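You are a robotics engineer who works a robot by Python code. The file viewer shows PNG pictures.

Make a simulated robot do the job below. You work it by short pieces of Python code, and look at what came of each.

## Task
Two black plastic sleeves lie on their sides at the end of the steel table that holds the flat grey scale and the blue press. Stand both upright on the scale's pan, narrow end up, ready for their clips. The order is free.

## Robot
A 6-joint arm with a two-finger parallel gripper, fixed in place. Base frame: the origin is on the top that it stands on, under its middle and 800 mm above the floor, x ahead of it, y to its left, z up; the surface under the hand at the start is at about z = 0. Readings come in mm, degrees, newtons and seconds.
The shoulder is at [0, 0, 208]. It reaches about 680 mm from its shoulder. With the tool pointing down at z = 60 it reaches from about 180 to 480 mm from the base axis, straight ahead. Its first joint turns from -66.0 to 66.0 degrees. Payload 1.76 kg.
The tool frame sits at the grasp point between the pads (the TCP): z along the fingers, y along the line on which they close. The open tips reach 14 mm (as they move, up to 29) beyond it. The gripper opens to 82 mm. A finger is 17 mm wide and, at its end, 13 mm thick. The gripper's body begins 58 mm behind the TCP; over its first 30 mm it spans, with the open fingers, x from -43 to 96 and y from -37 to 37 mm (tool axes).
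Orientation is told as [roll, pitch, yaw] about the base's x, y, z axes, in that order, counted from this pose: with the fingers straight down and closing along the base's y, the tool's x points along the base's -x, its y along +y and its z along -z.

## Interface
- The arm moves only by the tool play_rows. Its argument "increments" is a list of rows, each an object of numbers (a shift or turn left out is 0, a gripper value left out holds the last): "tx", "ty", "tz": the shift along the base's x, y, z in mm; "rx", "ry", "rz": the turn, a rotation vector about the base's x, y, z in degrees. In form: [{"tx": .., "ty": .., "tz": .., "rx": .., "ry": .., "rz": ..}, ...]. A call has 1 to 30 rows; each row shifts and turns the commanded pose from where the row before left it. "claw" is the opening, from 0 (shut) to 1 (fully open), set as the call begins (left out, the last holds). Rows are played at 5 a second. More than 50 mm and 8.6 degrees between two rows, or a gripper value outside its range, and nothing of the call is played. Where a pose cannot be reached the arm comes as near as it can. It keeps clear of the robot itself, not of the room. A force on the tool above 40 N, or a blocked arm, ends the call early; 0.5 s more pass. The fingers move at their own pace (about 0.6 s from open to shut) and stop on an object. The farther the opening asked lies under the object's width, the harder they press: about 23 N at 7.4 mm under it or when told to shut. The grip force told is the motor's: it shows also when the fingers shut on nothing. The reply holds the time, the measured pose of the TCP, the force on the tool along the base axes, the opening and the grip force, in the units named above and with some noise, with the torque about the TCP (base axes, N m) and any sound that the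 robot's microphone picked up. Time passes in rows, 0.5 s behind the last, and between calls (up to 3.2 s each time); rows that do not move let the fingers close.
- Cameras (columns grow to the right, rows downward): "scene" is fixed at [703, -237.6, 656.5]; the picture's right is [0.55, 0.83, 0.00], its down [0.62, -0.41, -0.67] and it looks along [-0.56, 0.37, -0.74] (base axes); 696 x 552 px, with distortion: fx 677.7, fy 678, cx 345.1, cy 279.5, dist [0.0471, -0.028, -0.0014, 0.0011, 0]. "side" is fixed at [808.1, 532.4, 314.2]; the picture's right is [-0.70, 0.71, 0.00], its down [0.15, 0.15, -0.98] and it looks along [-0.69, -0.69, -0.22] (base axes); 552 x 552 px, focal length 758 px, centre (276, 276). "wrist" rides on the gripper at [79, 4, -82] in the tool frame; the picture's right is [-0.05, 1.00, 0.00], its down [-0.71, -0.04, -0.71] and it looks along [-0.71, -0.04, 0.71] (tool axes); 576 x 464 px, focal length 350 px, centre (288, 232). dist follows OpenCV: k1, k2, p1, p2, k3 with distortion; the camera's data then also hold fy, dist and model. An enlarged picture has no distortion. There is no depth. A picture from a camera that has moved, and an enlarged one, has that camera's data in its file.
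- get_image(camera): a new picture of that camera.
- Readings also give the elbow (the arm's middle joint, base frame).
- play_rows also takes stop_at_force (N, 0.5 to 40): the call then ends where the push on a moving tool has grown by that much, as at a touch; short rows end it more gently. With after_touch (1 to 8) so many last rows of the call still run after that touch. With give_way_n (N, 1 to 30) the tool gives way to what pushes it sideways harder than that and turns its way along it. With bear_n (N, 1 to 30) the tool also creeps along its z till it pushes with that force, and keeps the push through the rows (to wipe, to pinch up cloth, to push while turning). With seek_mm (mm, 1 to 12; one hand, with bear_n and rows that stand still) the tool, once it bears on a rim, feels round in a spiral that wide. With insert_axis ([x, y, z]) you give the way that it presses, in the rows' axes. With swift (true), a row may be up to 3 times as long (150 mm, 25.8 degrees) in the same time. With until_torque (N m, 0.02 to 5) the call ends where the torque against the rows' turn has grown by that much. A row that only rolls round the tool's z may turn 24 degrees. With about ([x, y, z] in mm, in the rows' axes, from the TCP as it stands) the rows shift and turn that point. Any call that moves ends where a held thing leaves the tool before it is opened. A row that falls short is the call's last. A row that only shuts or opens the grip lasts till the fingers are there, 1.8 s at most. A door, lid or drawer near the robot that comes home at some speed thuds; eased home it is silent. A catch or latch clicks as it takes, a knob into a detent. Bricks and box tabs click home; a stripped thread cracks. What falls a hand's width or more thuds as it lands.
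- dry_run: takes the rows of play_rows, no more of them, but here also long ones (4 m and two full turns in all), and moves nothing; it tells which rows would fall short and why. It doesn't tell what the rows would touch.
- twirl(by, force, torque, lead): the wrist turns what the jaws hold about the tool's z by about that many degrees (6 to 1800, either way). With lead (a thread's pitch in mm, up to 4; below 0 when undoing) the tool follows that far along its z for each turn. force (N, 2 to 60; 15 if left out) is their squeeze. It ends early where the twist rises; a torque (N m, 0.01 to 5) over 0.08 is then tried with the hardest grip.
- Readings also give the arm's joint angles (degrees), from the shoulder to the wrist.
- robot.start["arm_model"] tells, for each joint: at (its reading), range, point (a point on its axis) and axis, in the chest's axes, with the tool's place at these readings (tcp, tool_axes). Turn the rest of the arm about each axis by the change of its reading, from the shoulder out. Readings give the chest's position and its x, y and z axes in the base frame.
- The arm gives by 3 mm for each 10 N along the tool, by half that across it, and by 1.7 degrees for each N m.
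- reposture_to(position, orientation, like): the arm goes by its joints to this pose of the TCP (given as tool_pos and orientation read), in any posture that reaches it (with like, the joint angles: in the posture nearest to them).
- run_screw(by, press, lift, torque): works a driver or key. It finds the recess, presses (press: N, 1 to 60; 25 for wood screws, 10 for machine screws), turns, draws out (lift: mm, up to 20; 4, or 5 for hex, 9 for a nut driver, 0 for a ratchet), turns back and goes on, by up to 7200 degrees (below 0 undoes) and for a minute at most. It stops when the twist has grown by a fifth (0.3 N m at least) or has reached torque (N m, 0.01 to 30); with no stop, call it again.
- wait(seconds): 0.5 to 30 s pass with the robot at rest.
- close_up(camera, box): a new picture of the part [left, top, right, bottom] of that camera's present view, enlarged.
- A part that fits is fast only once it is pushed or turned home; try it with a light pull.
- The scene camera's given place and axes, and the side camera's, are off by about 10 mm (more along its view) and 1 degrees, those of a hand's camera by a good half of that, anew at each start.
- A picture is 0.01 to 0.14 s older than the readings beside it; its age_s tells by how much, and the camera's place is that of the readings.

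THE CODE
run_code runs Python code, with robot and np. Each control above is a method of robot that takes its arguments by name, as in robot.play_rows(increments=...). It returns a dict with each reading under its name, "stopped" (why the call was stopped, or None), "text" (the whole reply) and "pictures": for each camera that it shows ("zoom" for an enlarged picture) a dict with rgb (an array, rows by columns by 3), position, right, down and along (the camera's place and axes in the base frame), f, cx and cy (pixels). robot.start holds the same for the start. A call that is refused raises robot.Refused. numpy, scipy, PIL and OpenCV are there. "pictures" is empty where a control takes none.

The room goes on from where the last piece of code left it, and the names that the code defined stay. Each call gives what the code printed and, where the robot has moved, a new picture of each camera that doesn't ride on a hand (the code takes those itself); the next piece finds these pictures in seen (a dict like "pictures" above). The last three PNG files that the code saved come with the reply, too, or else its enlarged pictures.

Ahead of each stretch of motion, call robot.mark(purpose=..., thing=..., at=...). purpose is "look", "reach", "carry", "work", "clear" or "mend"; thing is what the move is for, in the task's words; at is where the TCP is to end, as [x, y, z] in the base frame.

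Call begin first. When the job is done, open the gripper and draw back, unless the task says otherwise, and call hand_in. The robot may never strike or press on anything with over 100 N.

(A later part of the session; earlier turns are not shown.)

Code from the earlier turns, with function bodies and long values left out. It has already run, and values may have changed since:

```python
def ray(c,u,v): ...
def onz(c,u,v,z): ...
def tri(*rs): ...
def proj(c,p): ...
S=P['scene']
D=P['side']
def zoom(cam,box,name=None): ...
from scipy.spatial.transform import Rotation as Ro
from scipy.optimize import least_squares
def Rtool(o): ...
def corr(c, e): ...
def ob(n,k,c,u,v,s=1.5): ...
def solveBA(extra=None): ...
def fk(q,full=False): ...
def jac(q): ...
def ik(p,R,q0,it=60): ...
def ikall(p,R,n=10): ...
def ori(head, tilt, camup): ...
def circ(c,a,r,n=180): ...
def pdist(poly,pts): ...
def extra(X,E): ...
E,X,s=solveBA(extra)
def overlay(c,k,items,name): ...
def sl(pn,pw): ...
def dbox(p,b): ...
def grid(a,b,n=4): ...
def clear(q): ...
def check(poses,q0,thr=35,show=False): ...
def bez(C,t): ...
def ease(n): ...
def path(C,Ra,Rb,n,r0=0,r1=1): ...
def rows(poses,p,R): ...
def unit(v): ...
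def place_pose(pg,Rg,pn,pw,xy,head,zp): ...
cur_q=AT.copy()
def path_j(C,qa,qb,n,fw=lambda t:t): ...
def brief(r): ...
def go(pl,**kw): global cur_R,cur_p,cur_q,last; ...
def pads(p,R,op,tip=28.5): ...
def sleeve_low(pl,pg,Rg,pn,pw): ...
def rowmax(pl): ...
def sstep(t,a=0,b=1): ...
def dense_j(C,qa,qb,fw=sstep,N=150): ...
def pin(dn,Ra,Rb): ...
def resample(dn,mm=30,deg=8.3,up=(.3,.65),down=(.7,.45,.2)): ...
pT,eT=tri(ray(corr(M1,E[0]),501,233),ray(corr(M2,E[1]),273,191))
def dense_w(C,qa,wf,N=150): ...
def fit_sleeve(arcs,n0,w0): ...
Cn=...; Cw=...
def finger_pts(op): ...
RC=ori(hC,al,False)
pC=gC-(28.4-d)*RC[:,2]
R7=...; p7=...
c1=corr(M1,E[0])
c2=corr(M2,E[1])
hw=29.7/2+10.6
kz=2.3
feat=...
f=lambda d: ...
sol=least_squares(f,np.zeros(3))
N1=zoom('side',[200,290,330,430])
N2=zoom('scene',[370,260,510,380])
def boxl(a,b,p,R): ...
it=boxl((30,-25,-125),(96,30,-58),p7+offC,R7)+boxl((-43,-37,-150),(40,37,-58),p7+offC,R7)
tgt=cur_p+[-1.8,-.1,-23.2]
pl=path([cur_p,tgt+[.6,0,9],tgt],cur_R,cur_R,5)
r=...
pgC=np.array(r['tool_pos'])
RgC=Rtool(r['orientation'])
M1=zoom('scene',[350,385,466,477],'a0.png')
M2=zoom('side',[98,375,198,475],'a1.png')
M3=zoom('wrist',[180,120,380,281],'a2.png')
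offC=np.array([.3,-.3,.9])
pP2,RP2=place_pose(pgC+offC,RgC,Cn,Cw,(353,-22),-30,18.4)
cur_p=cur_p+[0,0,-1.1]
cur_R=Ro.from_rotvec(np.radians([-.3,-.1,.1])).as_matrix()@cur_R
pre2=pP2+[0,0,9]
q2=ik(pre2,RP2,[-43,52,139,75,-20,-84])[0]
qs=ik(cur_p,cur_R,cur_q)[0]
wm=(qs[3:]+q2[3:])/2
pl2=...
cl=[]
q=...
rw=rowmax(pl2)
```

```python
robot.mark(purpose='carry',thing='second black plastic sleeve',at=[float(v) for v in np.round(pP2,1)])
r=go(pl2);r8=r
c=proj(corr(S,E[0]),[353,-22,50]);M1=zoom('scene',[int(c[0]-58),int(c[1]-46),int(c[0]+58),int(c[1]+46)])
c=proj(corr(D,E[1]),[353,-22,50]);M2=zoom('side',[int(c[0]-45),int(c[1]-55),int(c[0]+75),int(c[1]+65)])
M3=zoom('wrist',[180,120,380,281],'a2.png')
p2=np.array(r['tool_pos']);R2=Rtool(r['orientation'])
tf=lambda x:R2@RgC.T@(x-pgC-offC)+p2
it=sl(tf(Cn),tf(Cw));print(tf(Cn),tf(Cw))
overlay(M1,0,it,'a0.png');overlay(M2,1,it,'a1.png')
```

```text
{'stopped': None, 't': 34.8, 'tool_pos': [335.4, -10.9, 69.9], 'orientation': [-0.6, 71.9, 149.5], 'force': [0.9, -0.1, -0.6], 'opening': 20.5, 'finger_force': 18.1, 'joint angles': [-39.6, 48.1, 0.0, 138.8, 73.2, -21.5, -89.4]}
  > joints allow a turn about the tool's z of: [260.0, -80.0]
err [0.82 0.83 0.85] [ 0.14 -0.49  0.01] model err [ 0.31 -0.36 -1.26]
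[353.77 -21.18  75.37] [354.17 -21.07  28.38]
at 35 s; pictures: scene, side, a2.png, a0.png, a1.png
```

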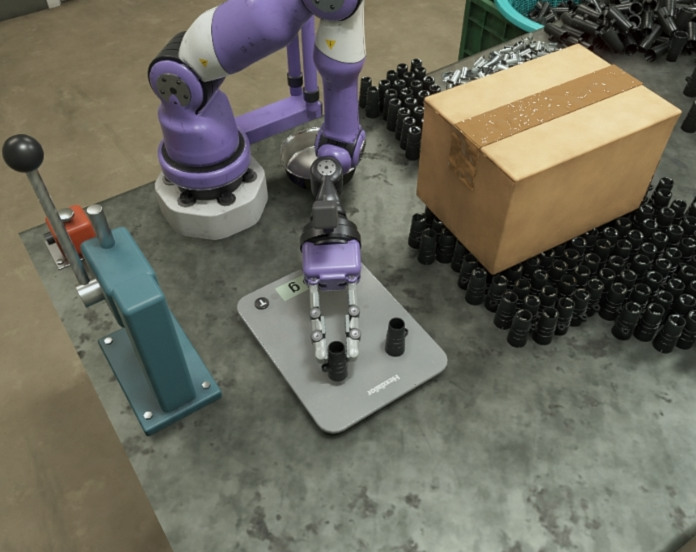

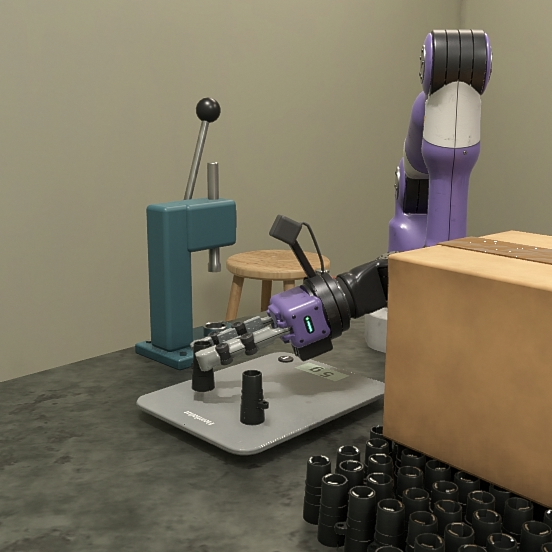

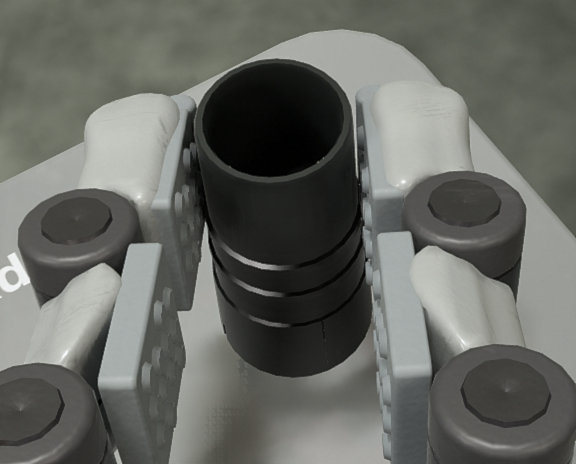

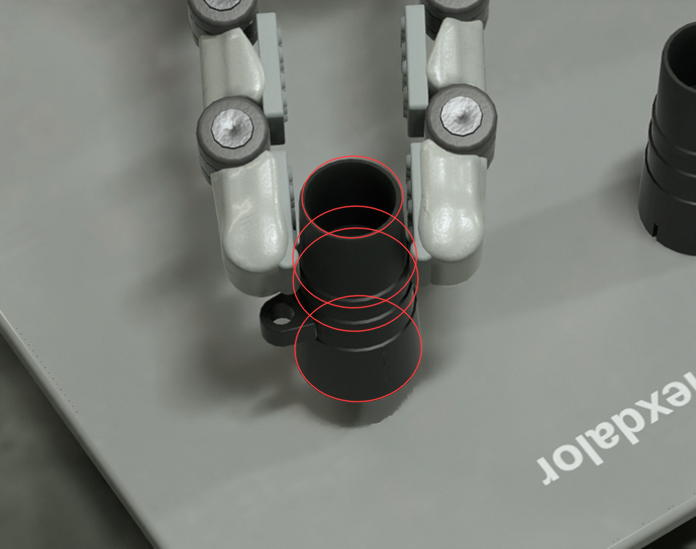

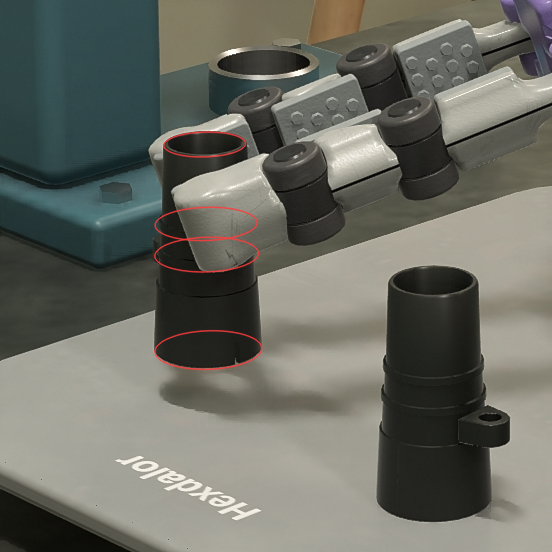

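```python
hold_p,hold_R=cur_p.copy(),cur_R.copy()
pl=[(cur_p-[0,0,z],cur_R) for z in np.cumsum([3.5,3.2,1.5,.8,.7,.7,.7,.7,.7,.7])]
r=go(pl,stop_at_force=2);r9=r
M2=zoom('side',[160,290,360,440],'a1.png');M1=zoom('scene',[260,260,450,410],'a0.png');M3=zoom('wrist',[180,120,380,281],'a2.png')
# plan the way back: straight up off the sleeve, then up and back with the hand easing toward its rest attitude
qs=ik(cur_p,cur_R,cur_q)[0]
endp=np.array([325,0,165.]);qe=qs.copy();qe[3:]=[50,-5,-95]
plR=resample(pin(dense_j([cur_p,cur_p+[0,0,45],cur_p+[0,0,75],endp],qs,qe,lambda t:sstep(t,0,1)),cur_R,fk(qe)[1])[:1]+[(cur_p+[0,0,z],cur_R) for z in np.linspace(2,100,30)],mm=22)
check(plR,cur_q,thr=45,show=True)
```

```text
{'stopped': "stopped in row 7: the force on the tool changed by as much as was asked; the commanded pose now lies on the row's line, as far along as the tool got", 't': 36.6, 'tool_pos': [334.4, -10.3, 60.2], 'orientation': [-0.8, 71.8, 149.2], 'force': [-0.8, 0.7, 0.9], 'opening': 20.5, 'finger_force': 17.7, 'joint angles': [-40.0, 51.0, 0.0, 137.9, 73.9, -21.8, -87.3]}
  > joints allow a turn about the tool's z of: [260.0, -80.0]
  > stopped in row 7: the force on the tool changed by as much as was asked; the commanded pose now lies on the row's line, as far along as the tool got
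err [-0.18  1.43  4.35] [ 0.24 -0.43 -0.1 ] model err [ 0.4  -0.01 -0.65]
[334. -10.  66.] [-40.  49. 139.  73. -21. -88.] 0.0
[334. -10.  78.] [-40.  45. 140.  72. -21. -91.] 0.0
[334. -10.  97.] [-40.  39. 142.  71. -19. -96.] 0.0
[334. -10. 116.] [ -40.   32.  143.   69.  -18. -101.] 0.0
[334. -10. 135.] [ -40.   26.  144.   68.  -16. -107.] 0.0
[334. -10. 148.] [ -39.   21.  144.   66.  -14. -111.] 0.0
[334. -10. 156.] [ -39.   19.  144.   66.  -13. -113.] 0.0
[334. -10. 160.] [ -39.   17.  144.   66.  -13. -115.] 0.0
n 8 end q [ -39.   17.  144.   66.  -13. -115.] ik err 0.0 smin 1.03 max step [0.2 6.4 1.7 1.7 2.  5.6] limit margin [24. 69.  3. 11. 94. 57.] {('fore', 'box'): 43, ('wrist', 'box'): 43, ('body', 'scale'): 25, ('body', 'table'): 43, ('body', 'sleeveA'): 44, ('fing', 'scale'): 30, ('fing', 'sleeveA'): 14}
at 37 s; pictures: scene, side, a1.png, a0.png, a2.png
```

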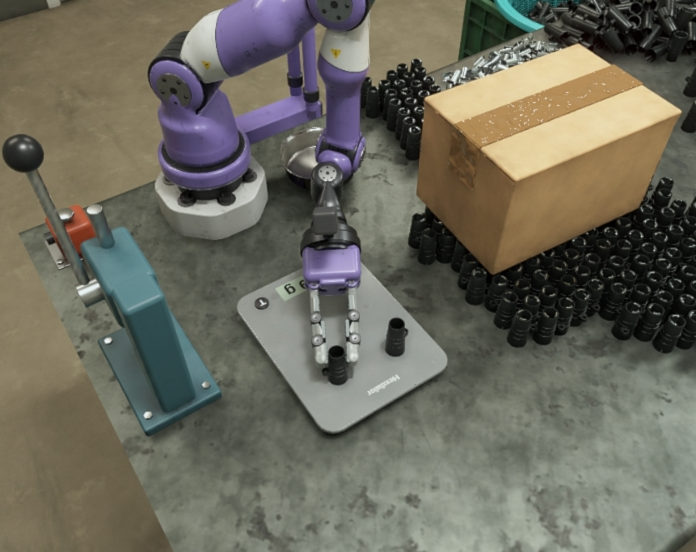

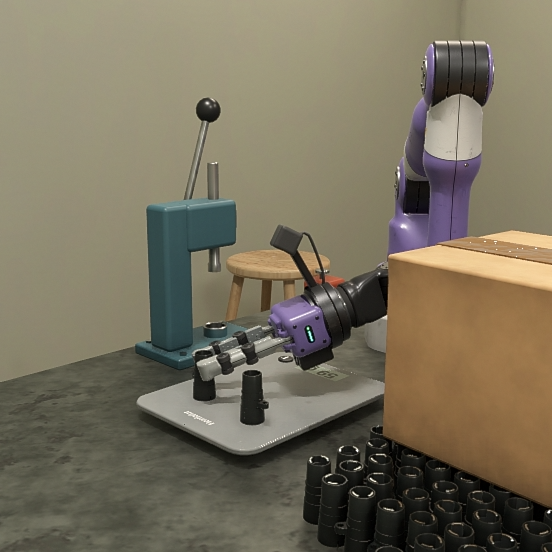

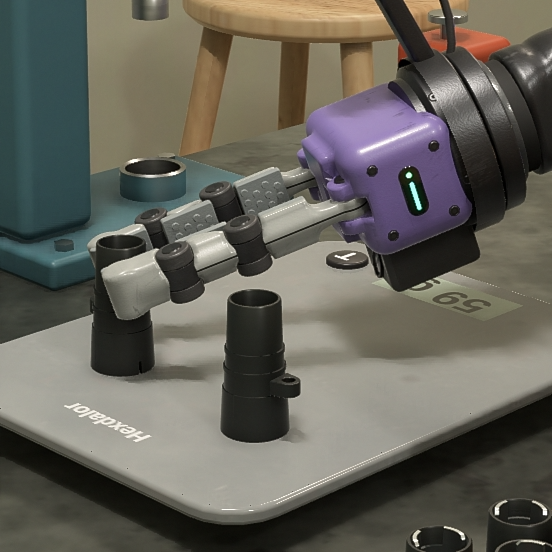

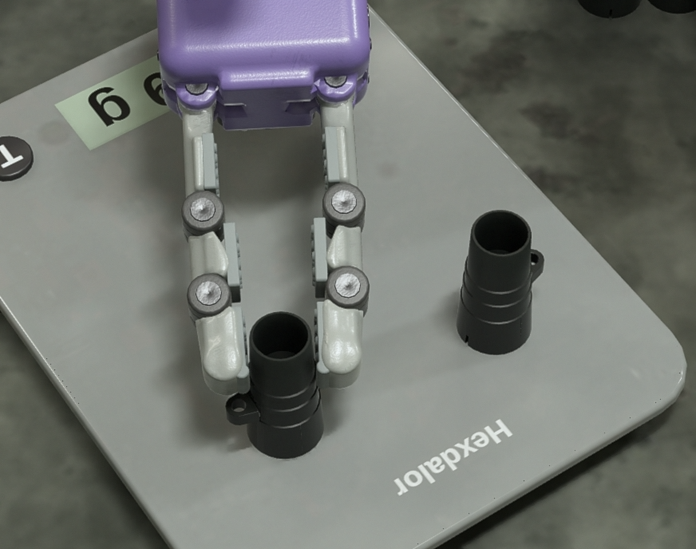

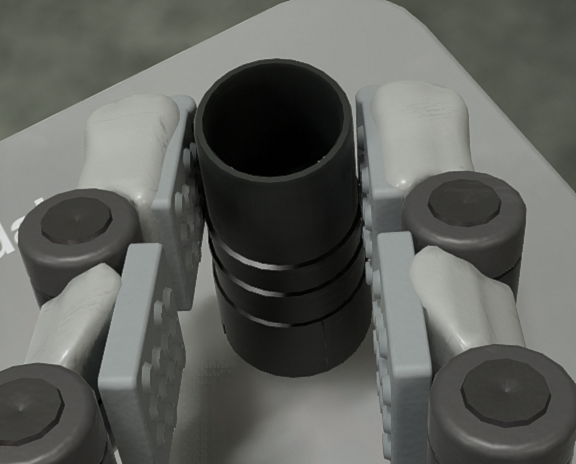

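```python
plR=[(cur_p,cur_R)]*3+[(cur_p+[0,0,z],cur_R) for z in (7,22,45,72,96,112,120)]
check(plR,cur_q,thr=45);d=robot.dry_run(increments=rows(plR,cur_p,cur_R))['text'];print(d)
if d.startswith('every'):
    robot.mark(purpose='clear',thing='second black plastic sleeve',at=[float(v) for v in np.round(plR[-1][0],1)])
    r=go(plR,claw=0.5)
    M2=zoom('side',[160,310,360,470],'a1.png');M1=zoom('scene',[225,240,465,440],'a0.png')
```

```text
n 10 end q [ -39.   11.  143.   64.  -10. -121.] ik err 0.0 smin 1.03 max step [0.2 9.2 1.9 2.4 2.9 7.9] limit margin [24. 67.  3. 10. 93. 51.] {('fore', 'box'): 41, ('wrist', 'box'): 43, ('wrist', 'scale'): 41, ('wrist', 'bowl'): 43, ('body', 'scale'): 19, ('body', 'table'): 37, ('body', 'sleeveA'): 43, ('fing', 'scale'): 25, ('fing', 'table'): 43, ('fing', 'sleeveA'): 13}
every row is in reach
{'stopped': None, 't': 39.5, 'tool_pos': [334.6, -11.0, 181.1], 'orientation': [0.8, 71.7, 150.7], 'force': [-0.3, 0.7, 0.0], 'opening': 41.1, 'finger_force': 0.1, 'joint angles': [-38.8, 11.4, 0.0, 142.9, 64.1, -9.9, -121.7]}
  > joints allow a turn about the tool's z of: [290.0, -50.0]
err [ 0.2 -0.7  0.9] [-0.38  0.34 -0.02] model err [ 0.56 -0.27 -0.96]
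at 39 s; pictures: scene, side, a1.png, a0.png
```

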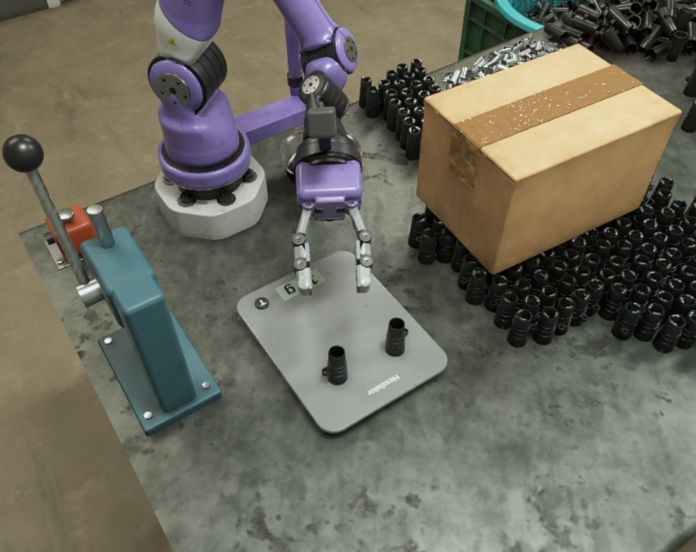

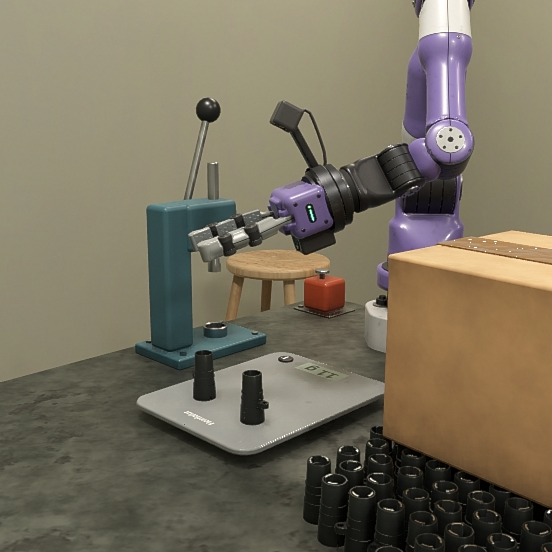

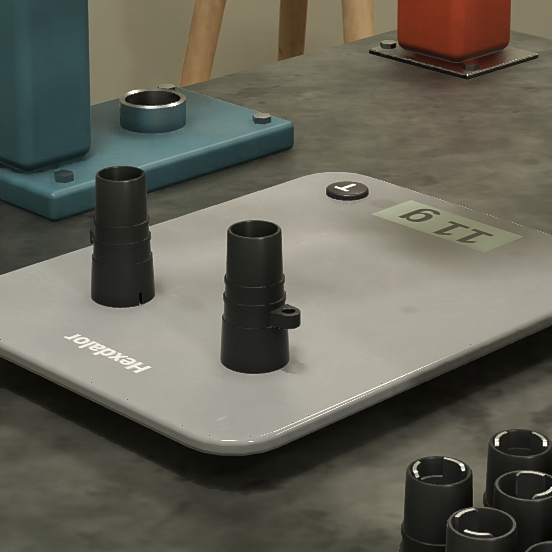

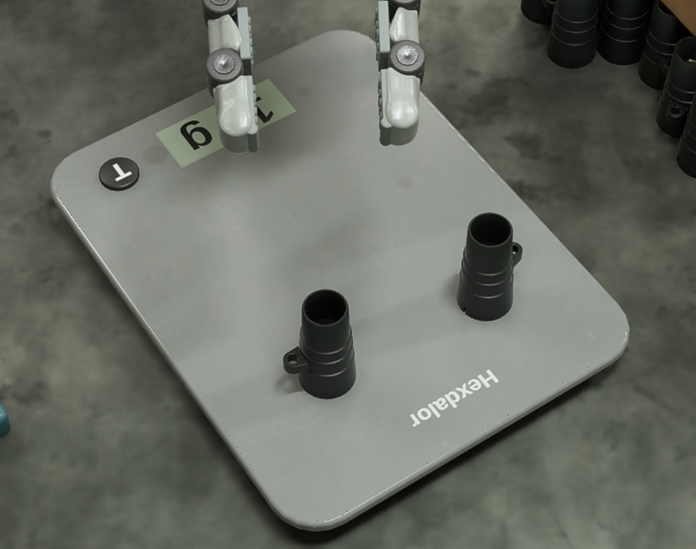

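Request:
hand_in()

```text
Handed in.
```

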